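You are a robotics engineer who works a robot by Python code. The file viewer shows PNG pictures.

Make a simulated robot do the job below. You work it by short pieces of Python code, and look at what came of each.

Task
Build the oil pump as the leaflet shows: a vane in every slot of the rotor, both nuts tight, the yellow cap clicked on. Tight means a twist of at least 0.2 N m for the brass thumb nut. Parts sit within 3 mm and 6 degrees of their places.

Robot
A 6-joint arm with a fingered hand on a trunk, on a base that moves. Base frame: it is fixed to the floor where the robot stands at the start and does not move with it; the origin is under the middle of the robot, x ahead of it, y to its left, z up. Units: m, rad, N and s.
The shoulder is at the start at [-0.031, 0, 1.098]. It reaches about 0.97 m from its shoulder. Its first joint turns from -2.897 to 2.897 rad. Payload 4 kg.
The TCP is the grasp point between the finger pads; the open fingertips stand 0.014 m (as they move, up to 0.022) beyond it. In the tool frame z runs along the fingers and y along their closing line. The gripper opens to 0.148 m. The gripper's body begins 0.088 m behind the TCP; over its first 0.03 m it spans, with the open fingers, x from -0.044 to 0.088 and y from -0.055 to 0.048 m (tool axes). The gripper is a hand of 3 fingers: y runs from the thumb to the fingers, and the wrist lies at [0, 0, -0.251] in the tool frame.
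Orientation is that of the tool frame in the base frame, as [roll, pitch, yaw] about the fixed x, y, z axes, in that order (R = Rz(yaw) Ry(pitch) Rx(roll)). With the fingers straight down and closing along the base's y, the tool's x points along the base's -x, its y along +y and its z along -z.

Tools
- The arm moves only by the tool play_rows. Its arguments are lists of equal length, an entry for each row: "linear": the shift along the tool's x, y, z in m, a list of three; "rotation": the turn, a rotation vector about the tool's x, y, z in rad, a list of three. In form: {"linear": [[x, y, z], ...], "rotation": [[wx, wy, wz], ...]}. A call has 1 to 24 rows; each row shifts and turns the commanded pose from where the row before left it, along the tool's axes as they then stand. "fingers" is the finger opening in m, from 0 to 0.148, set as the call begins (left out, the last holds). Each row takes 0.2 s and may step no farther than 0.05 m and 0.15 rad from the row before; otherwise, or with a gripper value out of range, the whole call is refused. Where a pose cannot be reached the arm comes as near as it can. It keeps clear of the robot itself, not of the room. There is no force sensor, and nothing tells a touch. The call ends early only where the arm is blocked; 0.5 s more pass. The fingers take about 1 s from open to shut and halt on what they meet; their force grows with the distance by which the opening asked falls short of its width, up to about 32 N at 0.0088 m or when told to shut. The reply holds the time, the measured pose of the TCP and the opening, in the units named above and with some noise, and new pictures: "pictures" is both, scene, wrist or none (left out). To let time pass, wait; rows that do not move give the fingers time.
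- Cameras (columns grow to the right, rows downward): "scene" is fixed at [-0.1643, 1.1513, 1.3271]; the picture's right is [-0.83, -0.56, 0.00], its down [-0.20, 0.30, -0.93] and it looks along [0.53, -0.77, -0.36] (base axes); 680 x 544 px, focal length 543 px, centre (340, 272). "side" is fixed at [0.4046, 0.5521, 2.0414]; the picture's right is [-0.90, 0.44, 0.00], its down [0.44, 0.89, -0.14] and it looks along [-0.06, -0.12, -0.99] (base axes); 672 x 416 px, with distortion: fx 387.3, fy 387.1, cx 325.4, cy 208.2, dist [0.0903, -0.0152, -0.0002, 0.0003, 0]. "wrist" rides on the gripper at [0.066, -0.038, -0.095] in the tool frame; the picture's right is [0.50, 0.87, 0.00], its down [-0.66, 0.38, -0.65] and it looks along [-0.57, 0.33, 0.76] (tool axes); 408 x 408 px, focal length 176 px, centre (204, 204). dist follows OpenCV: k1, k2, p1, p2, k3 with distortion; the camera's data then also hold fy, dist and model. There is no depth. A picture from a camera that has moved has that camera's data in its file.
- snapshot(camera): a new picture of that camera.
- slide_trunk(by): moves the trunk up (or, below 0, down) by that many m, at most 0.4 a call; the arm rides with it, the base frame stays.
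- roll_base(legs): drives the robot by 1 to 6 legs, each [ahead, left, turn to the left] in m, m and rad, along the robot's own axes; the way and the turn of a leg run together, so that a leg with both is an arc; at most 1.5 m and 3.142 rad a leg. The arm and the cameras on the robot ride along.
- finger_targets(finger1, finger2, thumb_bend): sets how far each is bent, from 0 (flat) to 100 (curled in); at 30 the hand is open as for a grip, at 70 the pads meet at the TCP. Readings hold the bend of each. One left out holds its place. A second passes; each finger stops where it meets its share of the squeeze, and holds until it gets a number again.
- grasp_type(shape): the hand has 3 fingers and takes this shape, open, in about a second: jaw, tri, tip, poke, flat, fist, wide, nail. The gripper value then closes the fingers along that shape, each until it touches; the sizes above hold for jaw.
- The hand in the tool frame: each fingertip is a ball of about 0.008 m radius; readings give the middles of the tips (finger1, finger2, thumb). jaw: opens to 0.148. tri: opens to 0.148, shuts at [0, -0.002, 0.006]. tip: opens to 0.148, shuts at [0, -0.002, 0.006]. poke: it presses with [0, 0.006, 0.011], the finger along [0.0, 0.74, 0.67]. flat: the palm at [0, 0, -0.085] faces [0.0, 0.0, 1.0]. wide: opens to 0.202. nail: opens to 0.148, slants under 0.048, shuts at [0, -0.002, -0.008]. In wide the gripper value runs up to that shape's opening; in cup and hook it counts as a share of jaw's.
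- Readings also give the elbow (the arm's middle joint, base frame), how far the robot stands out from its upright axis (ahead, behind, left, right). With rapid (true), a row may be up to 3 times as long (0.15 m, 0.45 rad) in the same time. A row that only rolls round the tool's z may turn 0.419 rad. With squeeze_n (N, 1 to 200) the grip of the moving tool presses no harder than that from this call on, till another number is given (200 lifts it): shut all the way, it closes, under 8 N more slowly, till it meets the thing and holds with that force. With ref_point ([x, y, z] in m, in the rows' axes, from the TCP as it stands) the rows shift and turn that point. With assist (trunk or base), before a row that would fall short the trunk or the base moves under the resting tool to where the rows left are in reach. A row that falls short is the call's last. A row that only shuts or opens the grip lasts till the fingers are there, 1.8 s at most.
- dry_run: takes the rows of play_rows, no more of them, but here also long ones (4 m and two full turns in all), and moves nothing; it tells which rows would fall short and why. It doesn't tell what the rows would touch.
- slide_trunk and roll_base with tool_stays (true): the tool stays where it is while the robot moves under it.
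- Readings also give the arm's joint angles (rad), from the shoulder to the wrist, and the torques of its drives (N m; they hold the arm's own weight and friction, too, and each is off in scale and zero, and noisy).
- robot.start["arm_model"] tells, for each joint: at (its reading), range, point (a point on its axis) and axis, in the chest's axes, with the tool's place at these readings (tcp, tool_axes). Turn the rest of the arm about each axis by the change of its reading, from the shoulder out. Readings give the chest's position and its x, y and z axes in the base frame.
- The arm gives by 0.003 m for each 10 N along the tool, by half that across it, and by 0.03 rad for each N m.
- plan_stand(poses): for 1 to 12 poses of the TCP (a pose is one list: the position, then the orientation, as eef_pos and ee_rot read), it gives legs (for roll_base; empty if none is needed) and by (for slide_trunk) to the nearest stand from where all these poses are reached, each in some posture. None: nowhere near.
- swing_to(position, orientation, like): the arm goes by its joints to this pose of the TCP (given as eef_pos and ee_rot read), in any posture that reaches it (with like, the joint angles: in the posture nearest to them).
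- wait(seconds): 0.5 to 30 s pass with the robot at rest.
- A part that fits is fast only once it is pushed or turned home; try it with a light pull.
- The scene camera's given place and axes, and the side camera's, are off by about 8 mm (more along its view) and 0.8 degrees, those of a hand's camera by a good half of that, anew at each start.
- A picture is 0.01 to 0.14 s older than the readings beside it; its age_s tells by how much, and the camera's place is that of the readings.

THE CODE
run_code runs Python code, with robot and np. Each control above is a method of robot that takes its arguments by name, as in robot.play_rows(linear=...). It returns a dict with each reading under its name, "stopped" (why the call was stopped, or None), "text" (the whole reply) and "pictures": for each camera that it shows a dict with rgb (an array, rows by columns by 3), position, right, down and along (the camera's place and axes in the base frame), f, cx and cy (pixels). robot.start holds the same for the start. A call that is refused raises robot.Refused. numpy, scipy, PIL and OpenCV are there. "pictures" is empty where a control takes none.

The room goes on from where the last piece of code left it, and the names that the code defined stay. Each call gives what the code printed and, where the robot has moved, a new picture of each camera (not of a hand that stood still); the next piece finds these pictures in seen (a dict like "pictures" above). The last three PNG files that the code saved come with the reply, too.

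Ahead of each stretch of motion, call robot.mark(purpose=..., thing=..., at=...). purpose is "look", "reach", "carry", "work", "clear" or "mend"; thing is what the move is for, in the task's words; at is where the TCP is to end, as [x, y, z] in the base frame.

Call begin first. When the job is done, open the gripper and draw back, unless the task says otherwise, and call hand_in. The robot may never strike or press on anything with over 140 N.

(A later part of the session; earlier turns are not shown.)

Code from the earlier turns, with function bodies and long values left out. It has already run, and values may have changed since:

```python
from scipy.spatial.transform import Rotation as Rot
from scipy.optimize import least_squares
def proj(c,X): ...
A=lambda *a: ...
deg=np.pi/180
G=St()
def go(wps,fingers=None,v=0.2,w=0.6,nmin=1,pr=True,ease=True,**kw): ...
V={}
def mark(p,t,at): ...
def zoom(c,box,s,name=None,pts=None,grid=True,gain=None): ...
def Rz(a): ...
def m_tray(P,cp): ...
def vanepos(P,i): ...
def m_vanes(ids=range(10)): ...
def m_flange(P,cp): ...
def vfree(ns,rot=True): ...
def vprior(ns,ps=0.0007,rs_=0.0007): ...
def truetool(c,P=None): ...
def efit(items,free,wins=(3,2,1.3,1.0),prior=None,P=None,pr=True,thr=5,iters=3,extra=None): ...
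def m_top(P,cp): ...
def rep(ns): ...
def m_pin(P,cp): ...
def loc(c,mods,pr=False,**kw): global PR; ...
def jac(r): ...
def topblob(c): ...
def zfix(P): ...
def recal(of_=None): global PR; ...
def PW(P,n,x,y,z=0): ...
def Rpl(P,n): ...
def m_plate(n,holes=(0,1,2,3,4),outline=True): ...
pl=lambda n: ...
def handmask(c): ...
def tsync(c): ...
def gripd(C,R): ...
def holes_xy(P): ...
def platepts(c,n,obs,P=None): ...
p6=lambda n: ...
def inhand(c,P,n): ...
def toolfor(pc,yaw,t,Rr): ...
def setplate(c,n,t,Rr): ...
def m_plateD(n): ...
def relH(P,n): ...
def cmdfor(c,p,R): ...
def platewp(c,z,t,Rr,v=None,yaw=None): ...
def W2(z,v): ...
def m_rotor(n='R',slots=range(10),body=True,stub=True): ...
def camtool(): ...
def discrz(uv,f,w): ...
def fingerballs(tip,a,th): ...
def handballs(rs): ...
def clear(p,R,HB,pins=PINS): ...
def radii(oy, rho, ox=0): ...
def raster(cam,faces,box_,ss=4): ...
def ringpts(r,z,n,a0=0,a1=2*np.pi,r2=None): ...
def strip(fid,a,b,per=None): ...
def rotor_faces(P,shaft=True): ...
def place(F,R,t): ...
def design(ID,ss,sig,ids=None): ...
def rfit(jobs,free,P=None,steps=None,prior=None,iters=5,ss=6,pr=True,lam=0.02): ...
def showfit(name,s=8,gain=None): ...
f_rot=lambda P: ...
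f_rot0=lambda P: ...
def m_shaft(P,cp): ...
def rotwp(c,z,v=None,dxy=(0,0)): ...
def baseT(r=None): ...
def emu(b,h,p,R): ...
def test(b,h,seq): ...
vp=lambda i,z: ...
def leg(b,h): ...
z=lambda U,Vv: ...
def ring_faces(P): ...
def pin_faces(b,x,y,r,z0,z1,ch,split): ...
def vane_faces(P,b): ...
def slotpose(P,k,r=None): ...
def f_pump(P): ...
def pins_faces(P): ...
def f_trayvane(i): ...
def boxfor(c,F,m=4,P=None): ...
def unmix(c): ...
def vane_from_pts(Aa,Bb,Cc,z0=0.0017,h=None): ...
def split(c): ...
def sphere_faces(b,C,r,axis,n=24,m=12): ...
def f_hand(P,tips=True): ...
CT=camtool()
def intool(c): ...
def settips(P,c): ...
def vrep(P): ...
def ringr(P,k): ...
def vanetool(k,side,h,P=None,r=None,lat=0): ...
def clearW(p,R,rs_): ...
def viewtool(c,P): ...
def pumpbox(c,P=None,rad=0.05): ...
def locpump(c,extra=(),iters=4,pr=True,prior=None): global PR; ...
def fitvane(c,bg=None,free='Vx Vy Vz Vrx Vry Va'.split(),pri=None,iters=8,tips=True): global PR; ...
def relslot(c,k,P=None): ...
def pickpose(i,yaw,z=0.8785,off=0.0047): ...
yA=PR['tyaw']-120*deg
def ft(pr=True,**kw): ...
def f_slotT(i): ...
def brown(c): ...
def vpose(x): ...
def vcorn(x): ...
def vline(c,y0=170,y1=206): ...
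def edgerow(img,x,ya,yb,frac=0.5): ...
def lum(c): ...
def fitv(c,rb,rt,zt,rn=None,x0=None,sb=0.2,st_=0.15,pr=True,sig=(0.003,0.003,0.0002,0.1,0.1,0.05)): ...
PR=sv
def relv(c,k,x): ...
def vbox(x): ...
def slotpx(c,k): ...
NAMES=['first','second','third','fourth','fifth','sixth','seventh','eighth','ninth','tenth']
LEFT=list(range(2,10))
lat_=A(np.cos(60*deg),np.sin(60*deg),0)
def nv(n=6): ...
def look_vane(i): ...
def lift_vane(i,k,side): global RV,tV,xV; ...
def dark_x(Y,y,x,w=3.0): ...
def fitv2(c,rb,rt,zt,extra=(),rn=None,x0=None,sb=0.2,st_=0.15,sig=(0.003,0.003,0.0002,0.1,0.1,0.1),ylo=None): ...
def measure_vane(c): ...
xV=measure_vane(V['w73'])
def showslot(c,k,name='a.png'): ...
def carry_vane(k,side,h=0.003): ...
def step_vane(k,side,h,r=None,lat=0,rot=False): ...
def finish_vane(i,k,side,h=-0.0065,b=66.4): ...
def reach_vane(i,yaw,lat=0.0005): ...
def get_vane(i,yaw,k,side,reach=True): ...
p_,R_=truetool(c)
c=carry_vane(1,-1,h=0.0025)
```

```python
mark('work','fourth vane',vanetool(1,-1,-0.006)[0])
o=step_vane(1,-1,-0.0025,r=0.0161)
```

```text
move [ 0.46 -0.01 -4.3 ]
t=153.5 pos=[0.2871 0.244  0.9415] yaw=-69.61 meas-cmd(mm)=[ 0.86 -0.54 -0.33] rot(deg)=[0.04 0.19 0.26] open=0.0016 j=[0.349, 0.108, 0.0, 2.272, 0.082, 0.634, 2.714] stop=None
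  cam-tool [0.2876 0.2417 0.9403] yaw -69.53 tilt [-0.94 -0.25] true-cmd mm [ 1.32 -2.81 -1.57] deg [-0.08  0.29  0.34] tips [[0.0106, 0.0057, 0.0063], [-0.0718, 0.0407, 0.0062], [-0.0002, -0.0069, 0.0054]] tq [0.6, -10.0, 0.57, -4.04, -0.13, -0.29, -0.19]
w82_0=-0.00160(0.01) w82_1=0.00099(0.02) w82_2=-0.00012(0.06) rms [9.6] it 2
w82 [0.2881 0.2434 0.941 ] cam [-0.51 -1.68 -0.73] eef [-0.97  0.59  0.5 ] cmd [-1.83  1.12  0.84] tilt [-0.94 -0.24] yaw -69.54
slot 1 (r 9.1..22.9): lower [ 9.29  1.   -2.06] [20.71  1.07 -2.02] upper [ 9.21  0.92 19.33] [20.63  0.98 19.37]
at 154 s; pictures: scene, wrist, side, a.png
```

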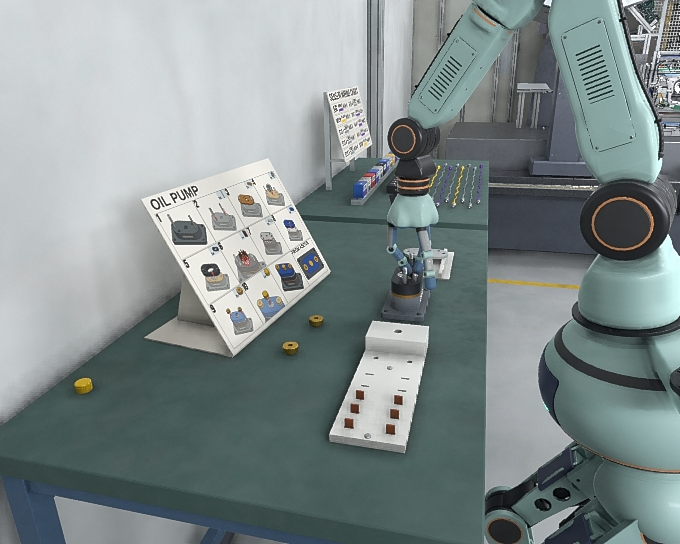

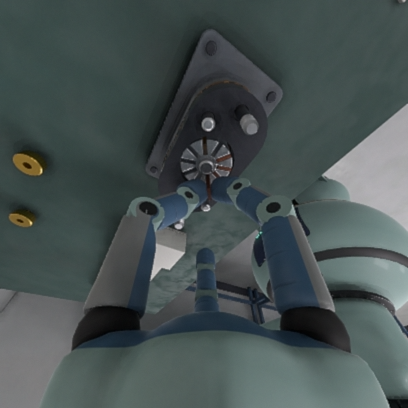

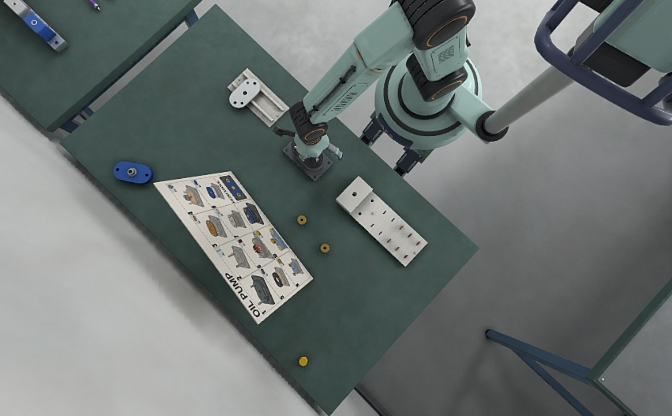

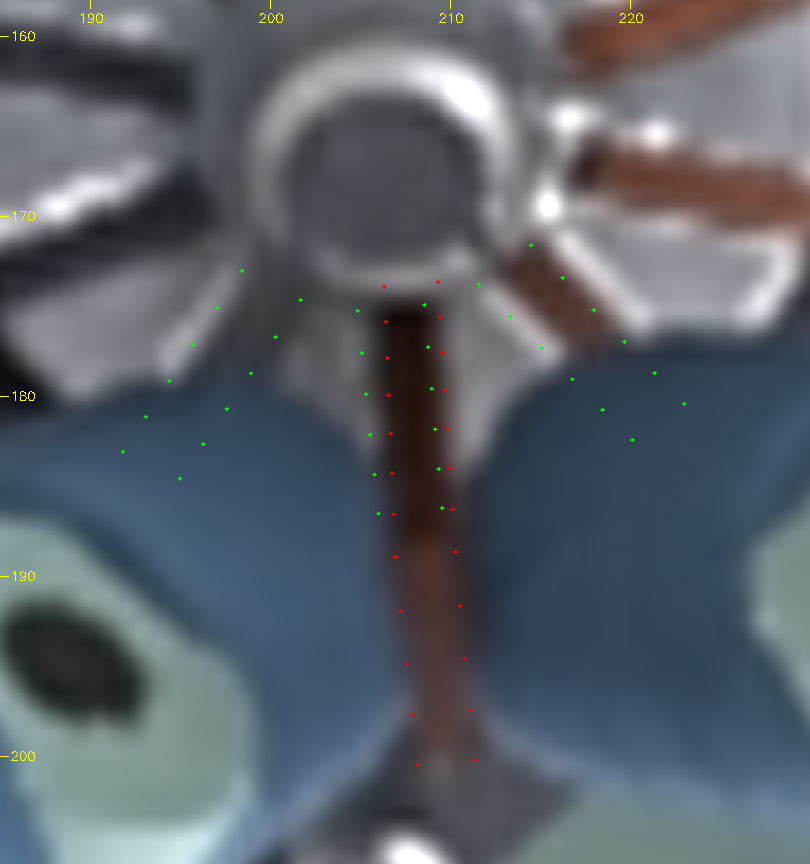

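```python
def locp(c,extra=(),prior=None,iters=5):
    global PR
    n=c['name']
    PR=efit([(c,m_flange)],vfree([n]),prior=vprior([n],0.0015,0.0004),wins=(3,2,1.2,1),pr=False)
    a=truetool(c)[0]
    fr=vfree([n],False)+list(extra);pri={k:(PR[k],0.001) for k in vfree([n],False)};pri.update(prior or {})
    for rep_ in range(2):
        PR=rfit([(c,f_pump,pumpbox(c),0.6,10,1)],fr,iters=iters,prior=pri,ss=4,pr=rep_==1,steps={k:0.0002 for k in vfree([n],False)})
    print('pump-flange fix mm',((truetool(c)[0]-a)*1000).round(2));rep([n])
c=V['w82'];locp(c,['Ra'],prior={'Ra':(PR['Ra'],0.02)});relv(c,1,xV);showslot(c,1)
```

```text
w82_0=-0.00189(0.02) w82_1=0.00068(0.02) w82_2=0.00118(0.06) Ra=1.91357(1.48) rms [9.5] it 4
pump-flange fix mm [ 0.07 -0.22 -0.65]
w82 [0.2878 0.244  0.9398] cam [-0.2  -2.28  0.46] eef [-0.66 -0.02  1.69] cmd [-1.52  0.52  2.03] tilt [-0.94 -0.25] yaw -69.53
slot 1 (r 9.1..22.9): lower [ 9.88  0.69 -3.25] [21.3   0.77 -3.21] upper [ 9.81  0.6  18.14] [21.23  0.68 18.18]
at 154 s; pictures: a.png
```

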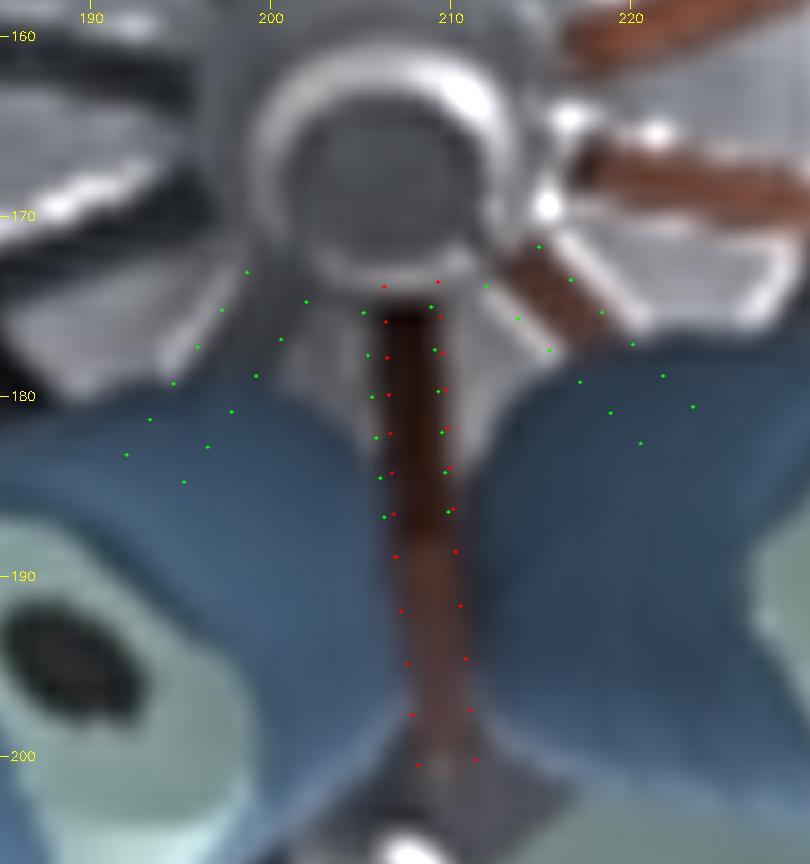

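```python
def locpump(c,extra=(),iters=4,pr=True,prior=None): locp(c,extra,prior,iters)
finish_vane(3,1,-1)
```

```text
t=154.3 pos=[0.2872 0.2454 0.9371] yaw=-69.61 meas-cmd(mm)=[ 0.64  0.2  -1.46] rot(deg)=[0.04 0.19 0.26] open=0.0016 j=[0.346, 0.115, 0.0, 2.274, 0.084, 0.625, 2.716] stop=None
  cam-tool [0.2881 0.2456 0.9374] yaw -69.61 tilt [-0.91 -0.27] true-cmd mm [ 1.53  0.38 -1.15] deg [-0.1   0.26  0.27] tips [[0.0106, 0.0057, 0.0063], [-0.0718, 0.0407, 0.0062], [-0.0002, -0.0069, 0.0054]] tq [0.69, -9.78, 0.49, -3.64, -0.08, -0.33, -0.21]
bend [66.0, 30.0, 67.0] tips [[0.0134, 0.0081, 0.0066], [-0.0718, 0.0407, 0.0062], [0.0002, -0.015, 0.0054]] open 0.0116 None
at 155 s; pictures: scene, wrist, side, a.png
```

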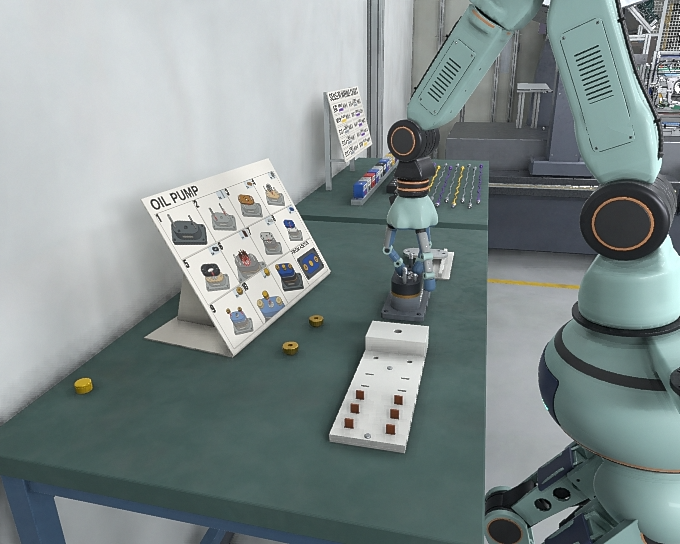

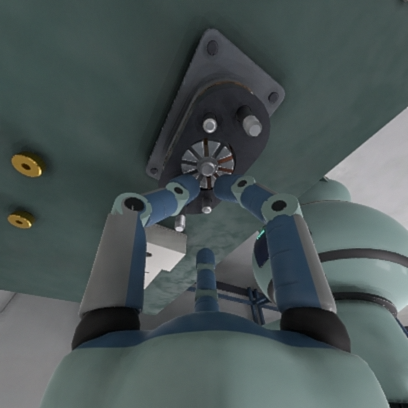

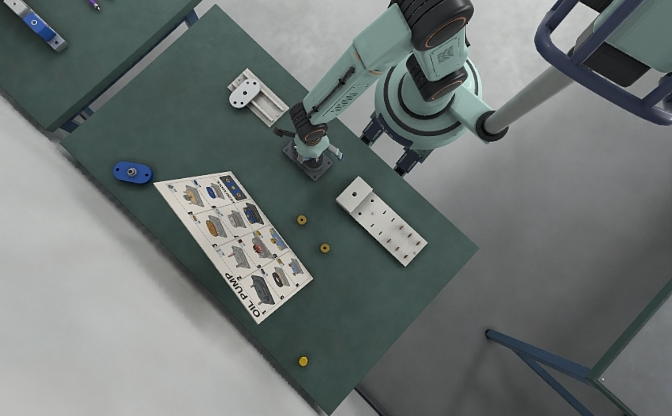

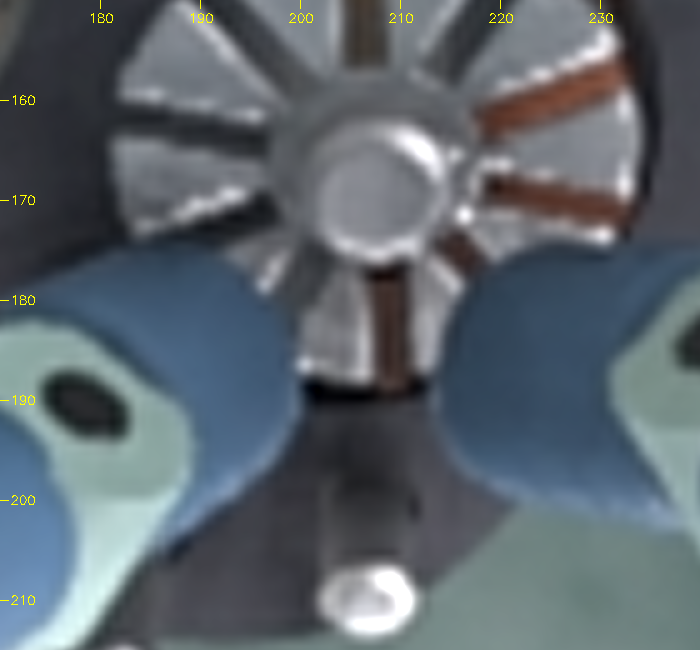

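```python
def reach_vane(i,yaw,lat=0.0005):
    p,R=pickpose(i,yaw,z=0.8793,off=0.0054);p=p-R@lat_*lat-G.offT
    mark('reach',NAMES[i]+' vane',p)
    q=G.p.copy();d=p-q;d[2]=0;d/=np.linalg.norm(d)
    dy=Rot.from_matrix(R@G.R.T).as_rotvec();Rm=Rot.from_rotvec(dy*0.85).as_matrix()@G.R
    go([(q+A(0,0,0.02),None,0.12),(A(q[0],q[1],0.985),None),(A(p[0],p[1],0.965)-d*0.05,Rm),(A(p[0],p[1],0.915),R),(p+A(0,0,0.015),R,0.12),(p,R,0.05)],v=0.22,w=0.7,squeeze_n=8)
    LEFT.remove(i);return look_vane(i)
G.offT=A(0.0002,0.0005,0)
def get_vane(i,yaw,k,side,reach=True):
    if reach: reach_vane(i,yaw)
    if abs(G.x0[1]-0.0005)>0.0016 or abs(G.x0[0]-0.0054)>0.0016 or not 0.002<G.e[2]<0.0040: print('NOT CENTRED');return
    d=np.clip((G.x0[1]*1000-0.4)/1.47,-0.5,0.5)*0.3
    ft(finger1=round(69.9-d,1),thumb_bend=round(69.7+d,1))
    c=nv(4);zoom(c,(180,160,235,215),9,'a.png');loc(c,[m_tray,m_vanes(LEFT)] if LEFT else [m_tray]);p_,R_=truetool(c)
    G.e=Rz(30*deg)@R_.T@(vanepos(PR,i)+A(0,0,PR['vz'])-p_);print('z in hand',G.e[2])
    if G.r['bend'][0]+G.r['bend'][2]<137.5: print('FINGER SHORT');return
    lift_vane(i,k,side);return True
get_vane(4,yA,8,1)
```

```text
t=158.4 pos=[0.1403 0.5589 0.8778] yaw=-10.31 meas-cmd(mm)=[-1.04 -0.12 -1.5 ] rot(deg)=[0.1  0.39 0.32] open=0.0119 j=[-0.651, 0.314, 0.0, 2.241, -0.192, 0.475, 2.911] stop=None
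  cam-tool [0.1417 0.5585 0.879 ] yaw -10.30 tilt [-0.39  0.06] true-cmd mm [ 0.39 -0.51 -0.34] deg [0.06 0.39 0.34] tips [[0.0134, 0.0081, 0.0066], [-0.0718, 0.0407, 0.0062], [0.0002, -0.015, 0.0054]] tq [-1.7, -12.83, 0.59, -2.61, -0.19, -0.35, -0.16]
w84 [0.1413 0.5595 0.8791] cam [ 0.4  -1.   -0.16] eef [-1.03 -0.61 -1.32] cmd [ 0.01 -0.49  0.18] tilt [-0.39  0.05] yaw -10.33
vane top in hand (along,lat,z) [5.62 0.6  3.29]
along,lat,z mm [5.84 0.56 3.29] tilt lat, inplane, yaw [-1.   0.  -0.4] bottom (along,lat,z) [ 5.84  0.94 24.68] px [[207.05, 172.38], [206.99, 187.03], [206.94, 198.68]]
bend [68.0, 30.0, 70.0] tips [[0.0088, 0.0065, 0.0075], [-0.0718, 0.0407, 0.0062], [-0.0003, -0.0099, 0.0071]] open 0.0032 None
w85 [0.1414 0.5596 0.8797] cam [ 0.46 -0.93 -0.35] eef [-1.   -0.56 -1.46] cmd [-0.06 -0.54 -0.36] tilt [-0.36  0.1 ] yaw -10.36
z in hand 0.003826572641761875
t=161.1 pos=[0.1698 0.553  0.9054] yaw=-10.43 meas-cmd(mm)=[-1.04 -0.49  0.1 ] rot(deg)=[0.16 0.38 0.2 ] open=0.0026 j=[-0.586, 0.267, 0.0, 2.189, -0.147, 0.565, 2.8] stop=None
  cam-tool [0.1716 0.5525 0.907 ] yaw -10.37 tilt [-0.39  0.13] true-cmd mm [ 0.75 -0.97  1.73] deg [0.13 0.39 0.26] tips [[0.0086, 0.005, 0.0057], [-0.0718, 0.0407, 0.0062], [-0.0006, -0.0104, 0.0061]] tq [-1.99, -11.96, 0.53, -3.28, -0.21, -0.34, -0.11]
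[173.39 156.95  44.56] [199.67  54.42 166.77] [[174.59, 207.08], [175.59, 207.08], [176.59, 207.13], [177.59, 207.13], [198.87, 206.93], [198.27, 206.93]]
along,lat,z mm [4.35 0.58 3.82] tilt lat, inplane, yaw [-1.1  0.6 -0.4] bottom [ 4.58  1.   25.21] px [[207.1, 173.4], [206.98, 188.29], [206.92, 199.67]]
at 161 s; pictures: scene, wrist, side, a.png, b.png
```

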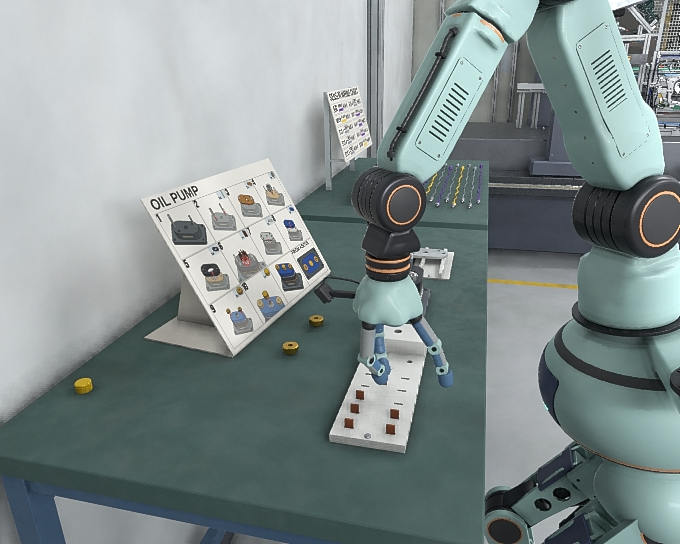

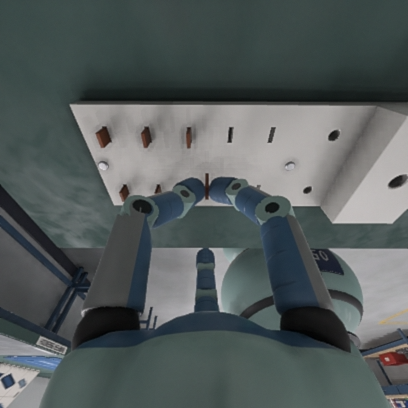

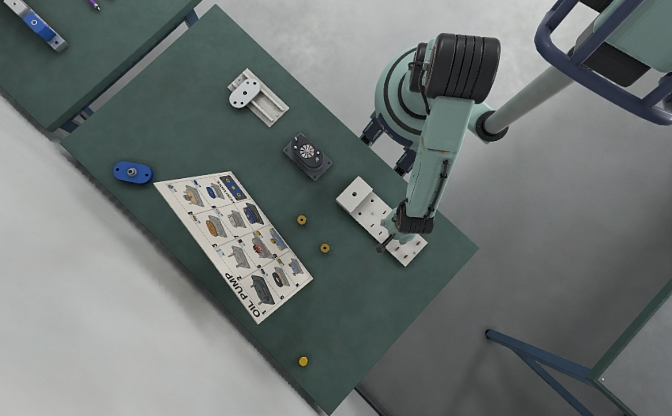

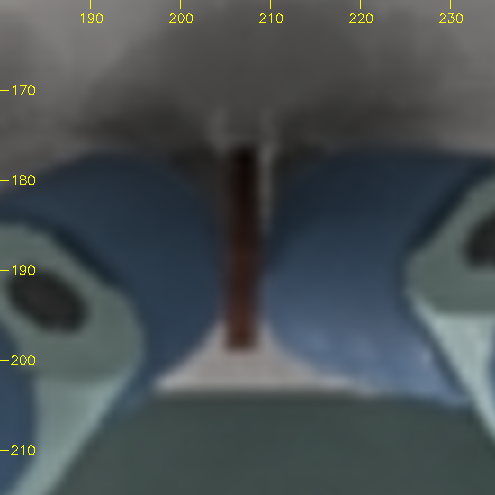

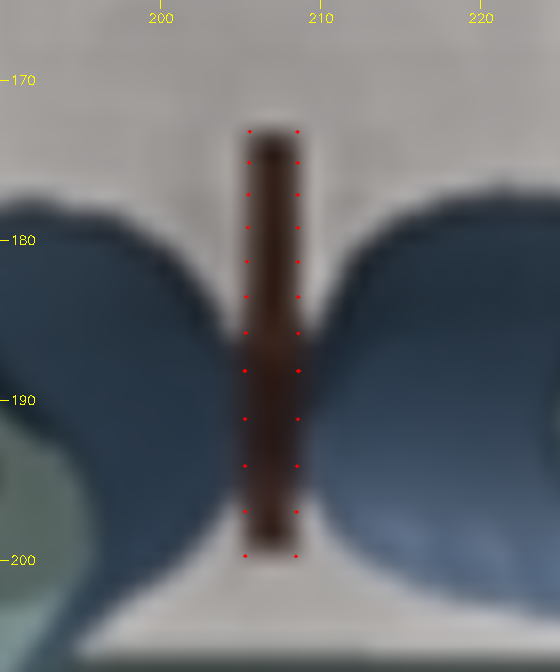

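```python
G.off=A(0.0019,0.0,-0.0009)
c=carry_vane(8,1,h=0.0025)
```

```text
[0.3111 0.2383 0.9464] 7.294720800883917 [-1.1763  0.5238] clear [np.float64(9.1), np.float64(8.0), np.float64(7.4)]
t=164.0 pos=[0.3096 0.2387 0.9454] yaw=7.28 meas-cmd(mm)=[ 0.41  0.45 -1.92] rot(deg)=[ 0.15  0.12 -0.02] open=0.0025 j=[0.375, 0.147, 0.0, 2.19, 0.106, 0.686, 1.328] stop=None
  cam-tool [0.3098 0.2382 0.947 ] yaw 7.29 tilt [-1.29  0.61] true-cmd mm [ 0.64 -0.01 -0.32] deg [ 0.09  0.11 -0.  ] tips [[0.0089, 0.0053, 0.0066], [-0.0718, 0.0407, 0.0062], [-0.0006, -0.0104, 0.0061]] tq [0.5, -11.42, 0.69, -3.92, -0.11, -0.33, -0.18]
w87_0=0.00043(0.04) w87_1=-0.00145(0.04) w87_2=-0.00076(0.09) Ra=1.91461(2.55) rms [7.5] it 3
pump-flange fix mm [ 0.34  0.11 -0.09]
w87 [0.3114 0.2389 0.9466] cam [-1.52 -0.63  0.4 ] eef [-1.75 -0.17 -1.2 ] cmd [-2.16 -0.62  0.72] tilt [-1.28  0.61] yaw 7.29
slot 8 (r 9.1..21.3): lower [21.48  0.37  2.67] [10.06  0.38  2.68] upper [21.49  0.32 24.06] [10.07  0.33 24.07]
at 164 s; pictures: scene, wrist, side, a.png
```

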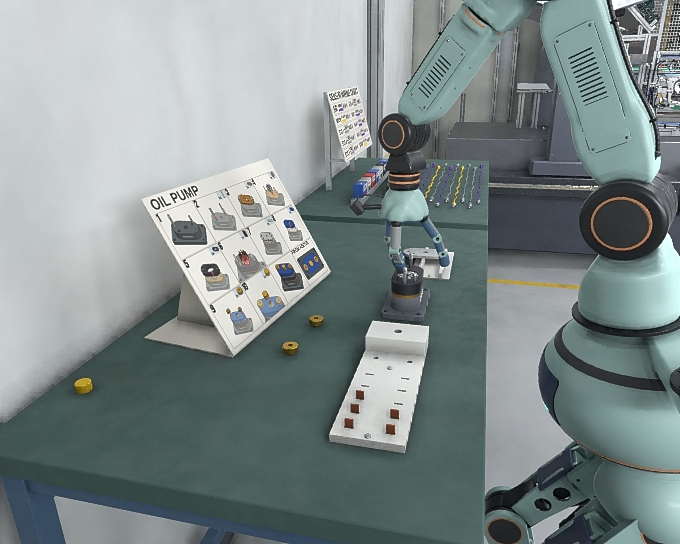

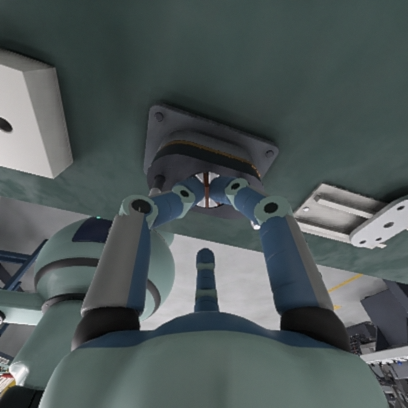

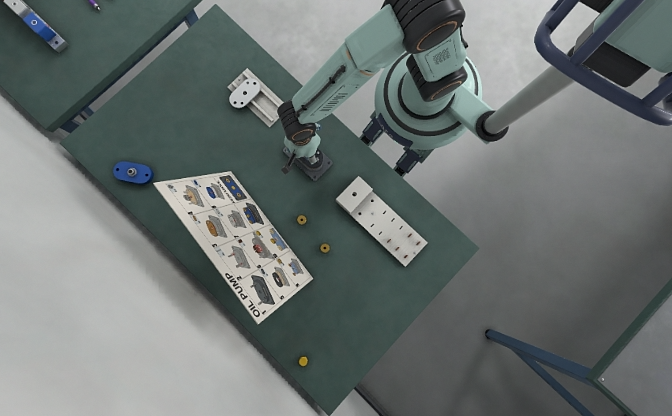

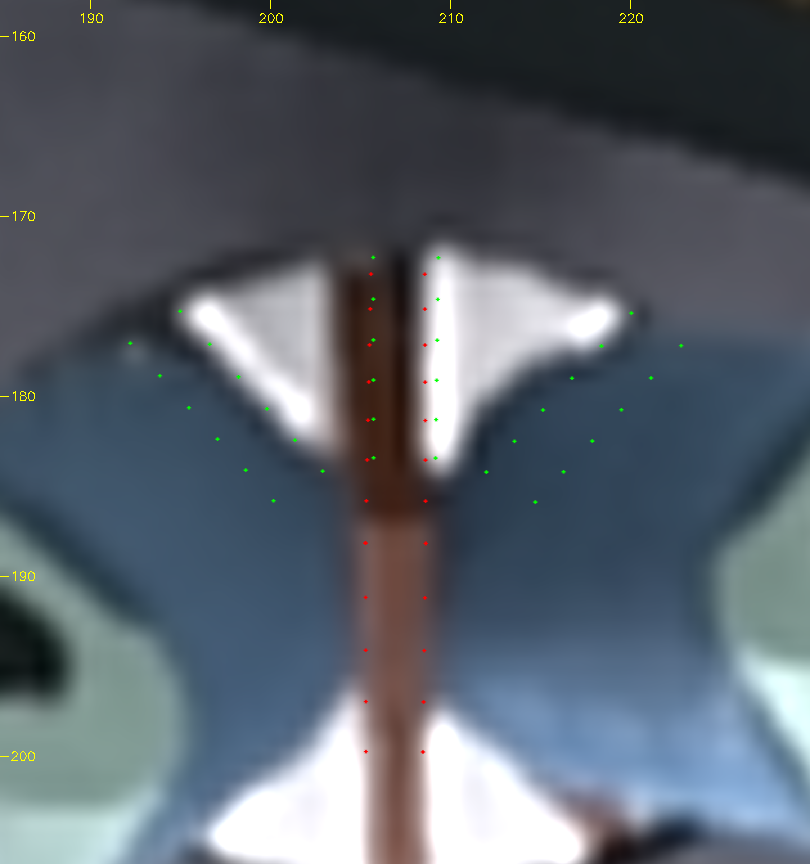

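```python
c=V['w87'];Y=lum(c);B=brown(c)
print(np.arange(200,212)+0.5)
for y in list(range(170,190))+list(range(194,204)): print(y+0.5,Y[y,200:212].round().astype(int),B[y,202:211].round().astype(int))
print(vline(c).round(2).tolist())
zoom(c,(195,166,219,206),24,'a.png',gain=(0,130))
```

```text
[200.5 201.5 202.5 203.5 204.5 205.5 206.5 207.5 208.5 209.5 210.5 211.5]
170.5 [41 40 40 40 40 38 38 39 37 35 37 39] [12 10 11 11 10 10  9 10 12]
171.5 [39 37 40 40 42 41 35 34 42 66 54 42] [10  9 11 13 10 10  9 11 12]
172.5 [ 38  49  61  43  45  45  30  21  68 134 110  78] [ 8 14 15 16 14 12  7  9  9]
173.5 [ 81  99 105  54  27  30  27  17  81 163 144 123] [ 5 17 27 29 22 14  9  9 10]
174.5 [119 123 123  63  23  27  29  18  86 172 149 131] [11 22 34 36 31 20 14 10 12]
175.5 [122 125 124  64  26  30  32  20  90 179 153 136] [10 23 36 39 35 27 18 13 13]
176.5 [122 127 128  67  27  31  34  27  94 184 157 140] [10 22 35 40 39 30 21 14 15]
177.5 [121 128 129  72  28  30  32  24  98 192 157 139] [10 23 36 44 41 34 21 16 13]
178.5 [138 126 126  82  35  29  31  23 108 206 155 141] [15 24 37 45 44 35 25 17 15]
179.5 [172 150 130  86  37  27  30  23 104 201 155 135] [17 26 38 46 43 35 25 14 13]
180.5 [135 183 147  89  38  27  30  24 100 196 156  94] [15 29 42 46 46 39 24 13 11]
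181.5 [ 86 156 142  94  44  28  30  26 102 197 140  59] [17 33 46 52 49 43 27 13  9]
182.5 [ 47  82 100  85  47  29  29  26 102 191 110  35] [18 30 46 53 51 44 27 11  8]
183.5 [ 41  40  52  57  40  30  29  26  74 140  75  30] [12 24 39 52 51 45 30 14  6]
184.5 [45 42 40 41 39 31 29 28 40 62 40 34] [ 0 15 35 47 55 48 34 19  5]
185.5 [46 45 43 42 41 30 27 28 28 29 33 36] [-7  7 27 47 56 53 39 20  2]
186.5 [48 46 45 43 43 36 30 31 32 32 34 37] [-9  5 28 50 61 59 45 21  3]
187.5 [49 47 47 45 50 58 49 50 50 36 34 37] [-11   3  32  55  66  64  49  28   3]
188.5 [50 50 49 46 49 63 56 56 53 38 34 39] [-9  4 33 61 70 68 54 28  4]
189.5 [52 51 51 47 48 64 57 55 51 39 39 43] [-12   6  33  62  75  71  54  29   5]
194.5 [58 59 61 59 61 64 58 59 60 58 60 63] [-10   4  27  55  70  67  50  24   4]
195.5 [60 61 61 62 70 68 61 61 61 63 66 70] [-9  5 29 58 73 68 50 24  2]
196.5 [ 62  63  62  73 102  76  62  62  63  72  71  77] [-6  6 30 59 74 69 53 24  5]
197.5 [ 64  64  68 103 144  92  60  60  74 114  93  81] [-2 11 27 56 72 68 50 21  6]
198.5 [ 67  68  93 148 162  99  62  57 102 184 142 105] [ 0 11 24 50 67 65 44 18  7]
199.5 [ 71  87 127 171 175 115  72  60 122 223 178 153] [ 5 10 22 44 65 66 42 17  9]
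200.5 [ 96 131 165 180 194 121  72  62 121 218 178 167] [ 9 10 18 43 66 68 45 18 10]
201.5 [149 165 168 179 205 124  71  67 120 207 174 163] [12 14 18 43 69 72 47 18 12]
202.5 [177 167 164 176 204 124  71  68 118 200 173 163] [13 14 21 46 70 74 50 22 13]
203.5 [171 168 167 178 204 123  74  70 120 205 177 166] [16 15 22 46 74 75 52 25 14]
[[170.5, 207.89, 13.7], [171.5, 208.08, 13.91], [172.5, 208.11, 16.36], [173.5, 205.87, 29.49], [174.5, 205.76, 36.44], [175.5, 206.12, 39.22], [176.5, 206.31, 39.52], [177.5, 206.05, 44.48], [178.5, 206.08, 44.76], [179.5, 205.85, 45.7], [180.5, 205.86, 46.44], [181.5, 205.82, 51.73], [182.5, 205.87, 52.5], [183.5, 206.16, 52.12], [184.5, 206.55, 54.56], [185.5, 206.79, 55.86], [186.5, 206.83, 61.18], [187.5, 206.88, 66.41], [188.5, 206.88, 70.08], [189.5, 206.87, 75.29], [190.5, 206.83, 75.7], [191.5, 206.83, 77.51], [192.5, 206.86, 73.87], [193.5, 206.84, 71.85], [194.5, 206.89, 69.9], [195.5, 206.84, 72.52], [196.5, 206.84, 74.35], [197.5, 206.85, 71.99], [198.5, 206.86, 66.87], [199.5, 206.96, 66.23], [200.5, 207.03, 68.29], [201.5, 207.05, 71.57], [202.5, 207.05, 73.95], [203.5, 207.1, 75.13], [204.5, 207.12, 77.65], [205.5, 207.16, 80.89]]
at 164 s; pictures: a.png
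```

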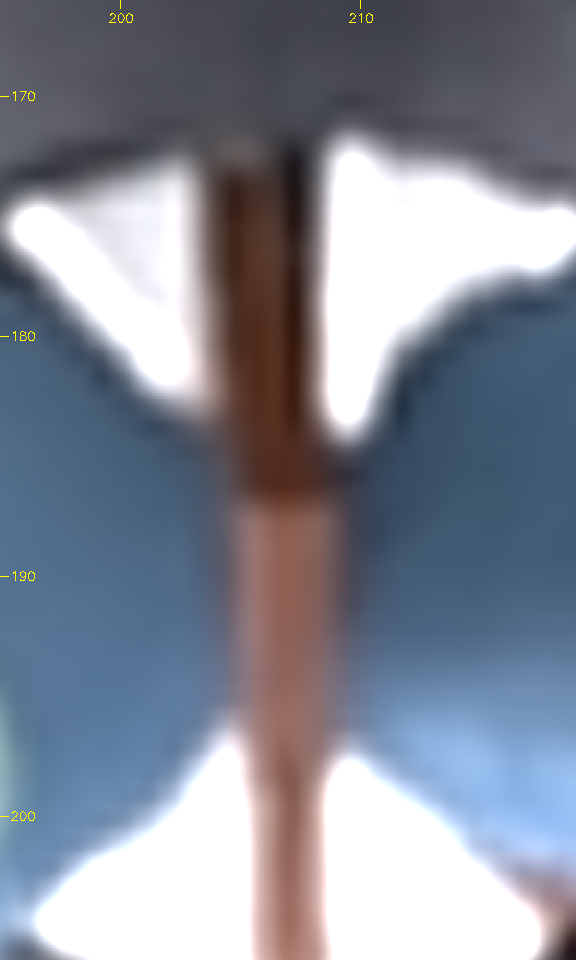

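```python
def fit_px(obs,x0,sig):
    x0=np.array(x0,float)
    def f(x):
        u=vcorn(x);t,R=vpose(x);ub=proj(CT,np.array([t+R@A(-PR['Vw'],0,PR['Vh'])]))[0];u=np.vstack([u,ub])
        return np.r_[[(u[i,j]-v)/s for i,j,v,s in obs],(x-x0)/np.array(sig)]
    x=least_squares(f,x0,x_scale=[.001,.001,.001,.05,.05,.05]).x;t,R=vpose(x)
    print('along,lat,z mm',(x[:3]*1000).round(2),'tilt lat, inplane, yaw',(x[3:]/deg).round(1),'bottom',(Rz(30*deg)@(t+R@A(0,0,PR['Vh']))*1000).round(2),'px',vcorn(x).round(2).tolist());return x
x0=xV.copy();x0[2]=0.0046
xV=fit_px([(0,0,204.85,.15),(0,1,172.9,.25),(1,0,206.9,.15),(1,1,187.3,.4),(2,0,206.85,.15),(3,0,205.4,.4)],x0,(0.0004,0.003,0.0005,0.2,0.04,0.1))
tV,RV=vpose(xV);relv(V['w87'],8,xV)
o=step_vane(8,1,0.0006,rot=True)
zoom(V[f'w{G.n}'],(195,166,219,206),20,'b.png',gain=(0,130))
```

```text
along,lat,z mm [4.47 0.53 4.74] tilt lat, inplane, yaw [ 3.7  0.2 -0.8] bottom [ 4.53 -0.83 26.08] px [[204.9, 172.89], [206.85, 187.43], [206.9, 198.86]]
slot 8 (r 9.1..21.3): lower [21.43  2.26  1.8 ] [10.01  2.19  1.89] upper [21.6   0.42 23.11] [10.18  0.35 23.19]
move [-0.61 -0.41 -1.25]
t=164.9 pos=[0.3104 0.2382 0.9451] yaw=7.39 meas-cmd(mm)=[ 1.82  0.36 -0.96] rot(deg)=[0.14 0.21 0.4 ] open=0.0025 j=[0.333, 0.12, 0.0, 2.236, -0.005, 0.607, 1.459] stop=None
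  cam-tool [0.3117 0.2372 0.9453] yaw 7.43 tilt [ 1.9  -2.97] true-cmd mm [ 3.1  -0.63 -0.8 ] deg [0.12 0.31 0.44] tips [[0.0089, 0.0053, 0.0066], [-0.0718, 0.0407, 0.0062], [-0.0006, -0.0104, 0.0061]] tq [-0.22, -10.96, 0.72, -3.69, -0.23, -0.35, -0.16]
w88_0=-0.00139(0.04) w88_1=0.00011(0.03) w88_2=0.00010(0.12) rms [6.4] it 2
pump-flange fix mm [ 0.12  0.05 -0.22]
w88 [0.3107 0.2382 0.9452] cam [ 0.96 -1.01  0.09] eef [-0.32 -0.02 -0.07] cmd [-2.14 -0.38  0.89] tilt [ 1.9  -2.97] yaw 7.43
slot 8 (r 9.1..21.3): lower [20.68 -0.03  0.4 ] [ 9.26 -0.12  0.43] upper [20.74 -0.08 21.79] [ 9.31 -0.17 21.82]
at 165 s; pictures: scene, wrist, side, a.png, b.png
```

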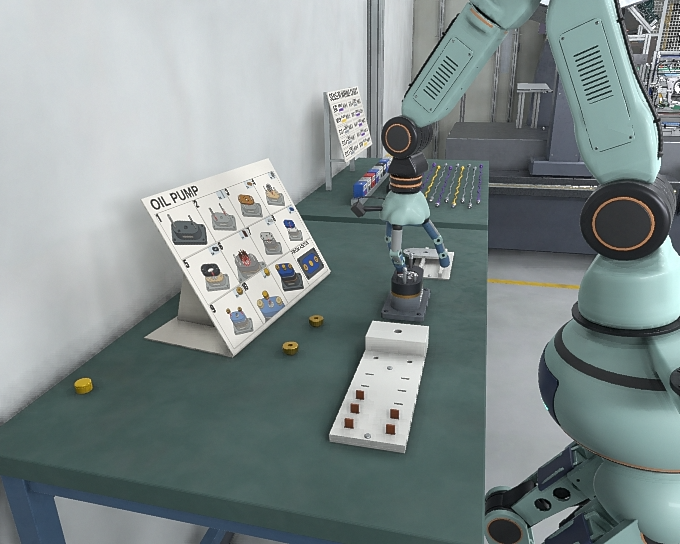

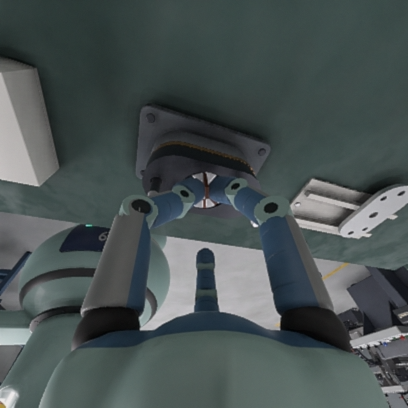

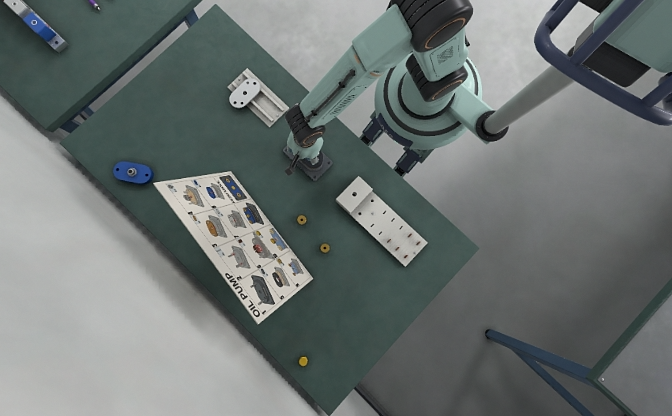

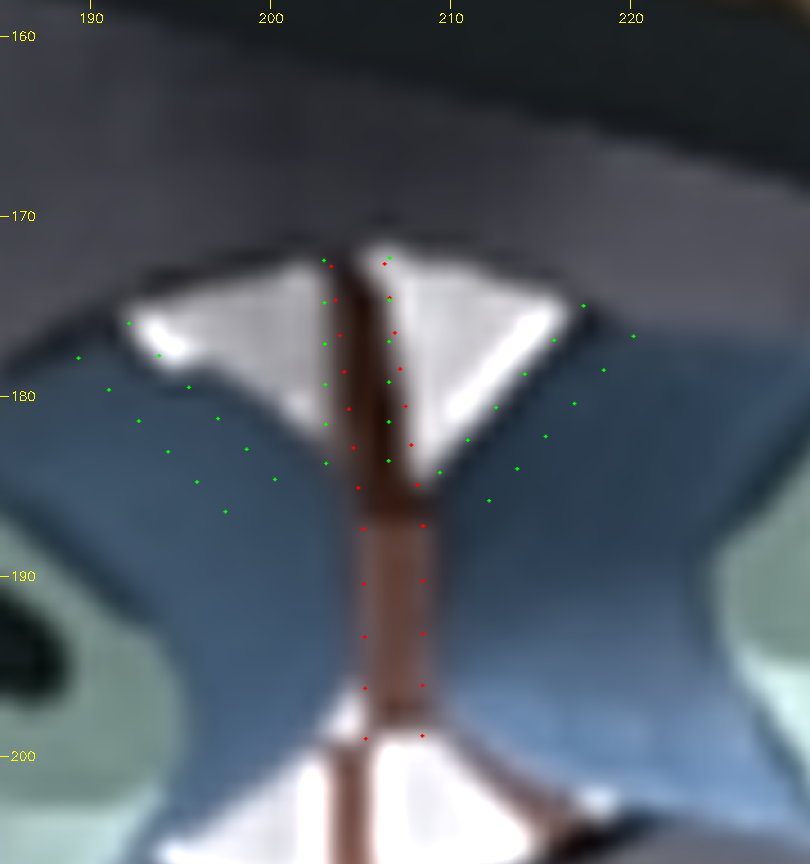

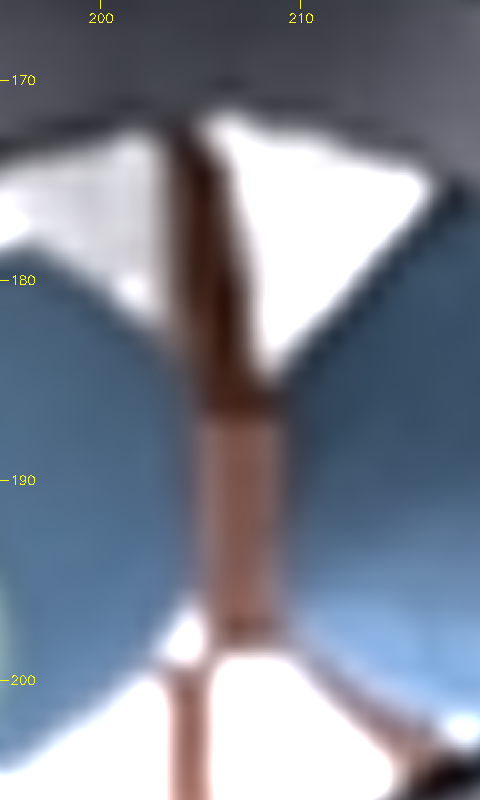

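```python
mark('work','fifth vane',vanetool(8,1,-0.006)[0])
o=step_vane(8,1,-0.0025,r=0.0151,lat=0.0001)
```

```text
move [-0.    0.22 -2.92]
t=165.6 pos=[0.3106 0.2399 0.9422] yaw=7.39 meas-cmd(mm)=[ 2.02  1.84 -0.95] rot(deg)=[0.14 0.21 0.4 ] open=0.0025 j=[0.332, 0.127, 0.0, 2.238, -0.005, 0.597, 1.461] stop=None
  cam-tool [0.3106 0.2382 0.9414] yaw 7.41 tilt [ 1.95 -3.02] true-cmd mm [ 2.07  0.18 -1.78] deg [0.06 0.26 0.42] tips [[0.0089, 0.0053, 0.0055], [-0.0718, 0.0407, 0.0062], [-0.0006, -0.0104, 0.0061]] tq [0.27, -10.47, 0.61, -3.77, -0.19, -0.37, -0.17]
w89_0=-0.00006(0.04) w89_1=-0.00017(0.03) w89_2=-0.00005(0.11) rms [7.6] it 2
pump-flange fix mm [ 0.23  0.05 -0.27]
w89 [0.3107 0.2384 0.9413] cam [-0.1  -0.14  0.08] eef [-0.14  1.51  0.91] cmd [-2.17 -0.33  1.86] tilt [ 1.95 -3.02] yaw 7.42
slot 8 (r 9.1..21.3): lower [20.8   0.05 -3.48] [ 9.38 -0.04 -3.45] upper [20.85  0.02 17.91] [ 9.43 -0.06 17.94]
at 166 s; pictures: scene, wrist, side, a.png
```

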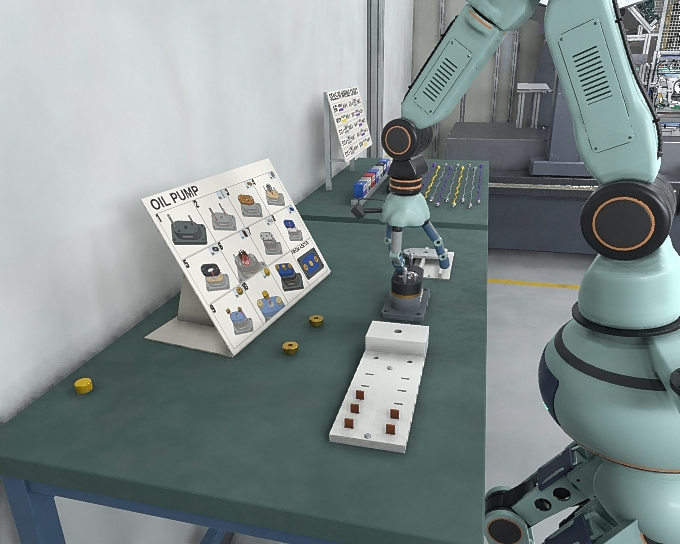

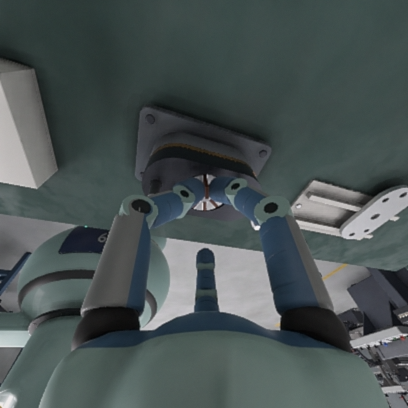

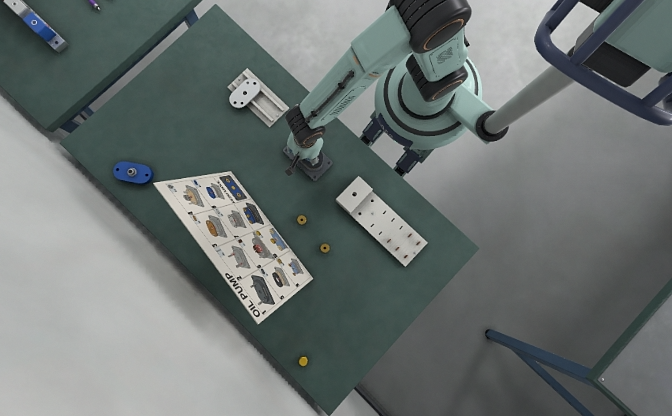

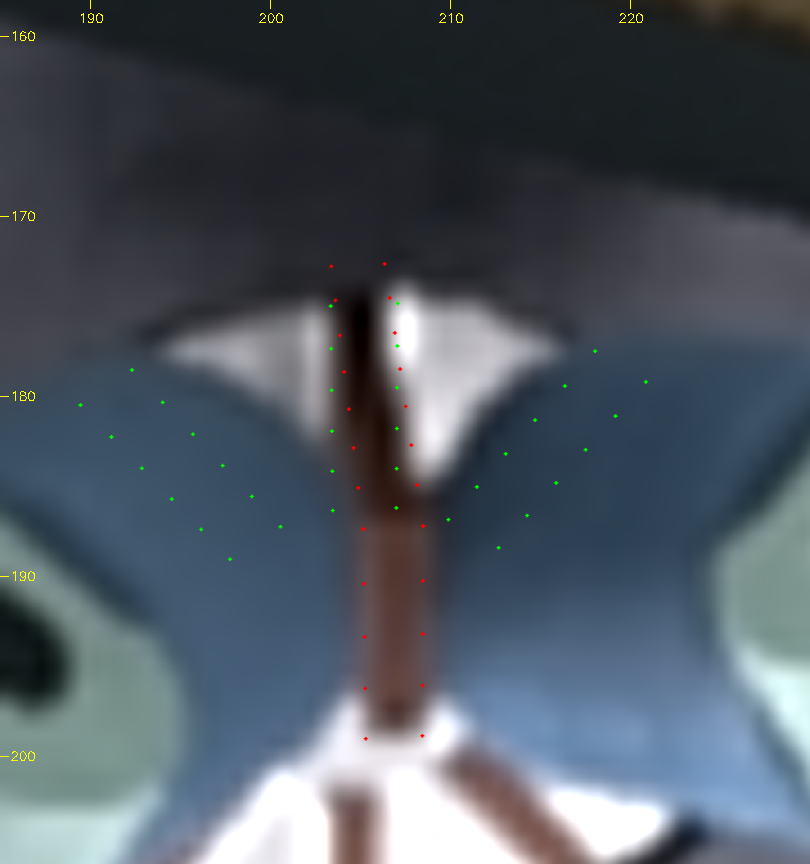

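```python
finish_vane(4,8,1,h=-0.007)
```

```text
t=166.3 pos=[0.3109 0.2391 0.9389] yaw=7.39 meas-cmd(mm)=[ 2.24  0.98 -0.71] rot(deg)=[0.14 0.21 0.4 ] open=0.0025 j=[0.332, 0.134, 0.0, 2.239, -0.005, 0.588, 1.461] stop=None
  cam-tool [0.311  0.239  0.9398] yaw 7.38 tilt [ 1.94 -3.03] true-cmd mm [2.33 0.85 0.17] deg [0.06 0.27 0.39] tips [[0.0089, 0.0053, 0.0055], [-0.0718, 0.0407, 0.0062], [-0.0006, -0.0104, 0.0061]] tq [0.09, -10.23, 0.62, -3.75, -0.17, -0.37, -0.14]
bend [66.0, 30.0, 66.0] tips [[0.0123, 0.0073, 0.0062], [-0.0718, 0.0407, 0.0062], [0.0008, -0.0151, 0.0061]] open 0.0112 None
at 167 s; pictures: scene, wrist, side, a.png
```

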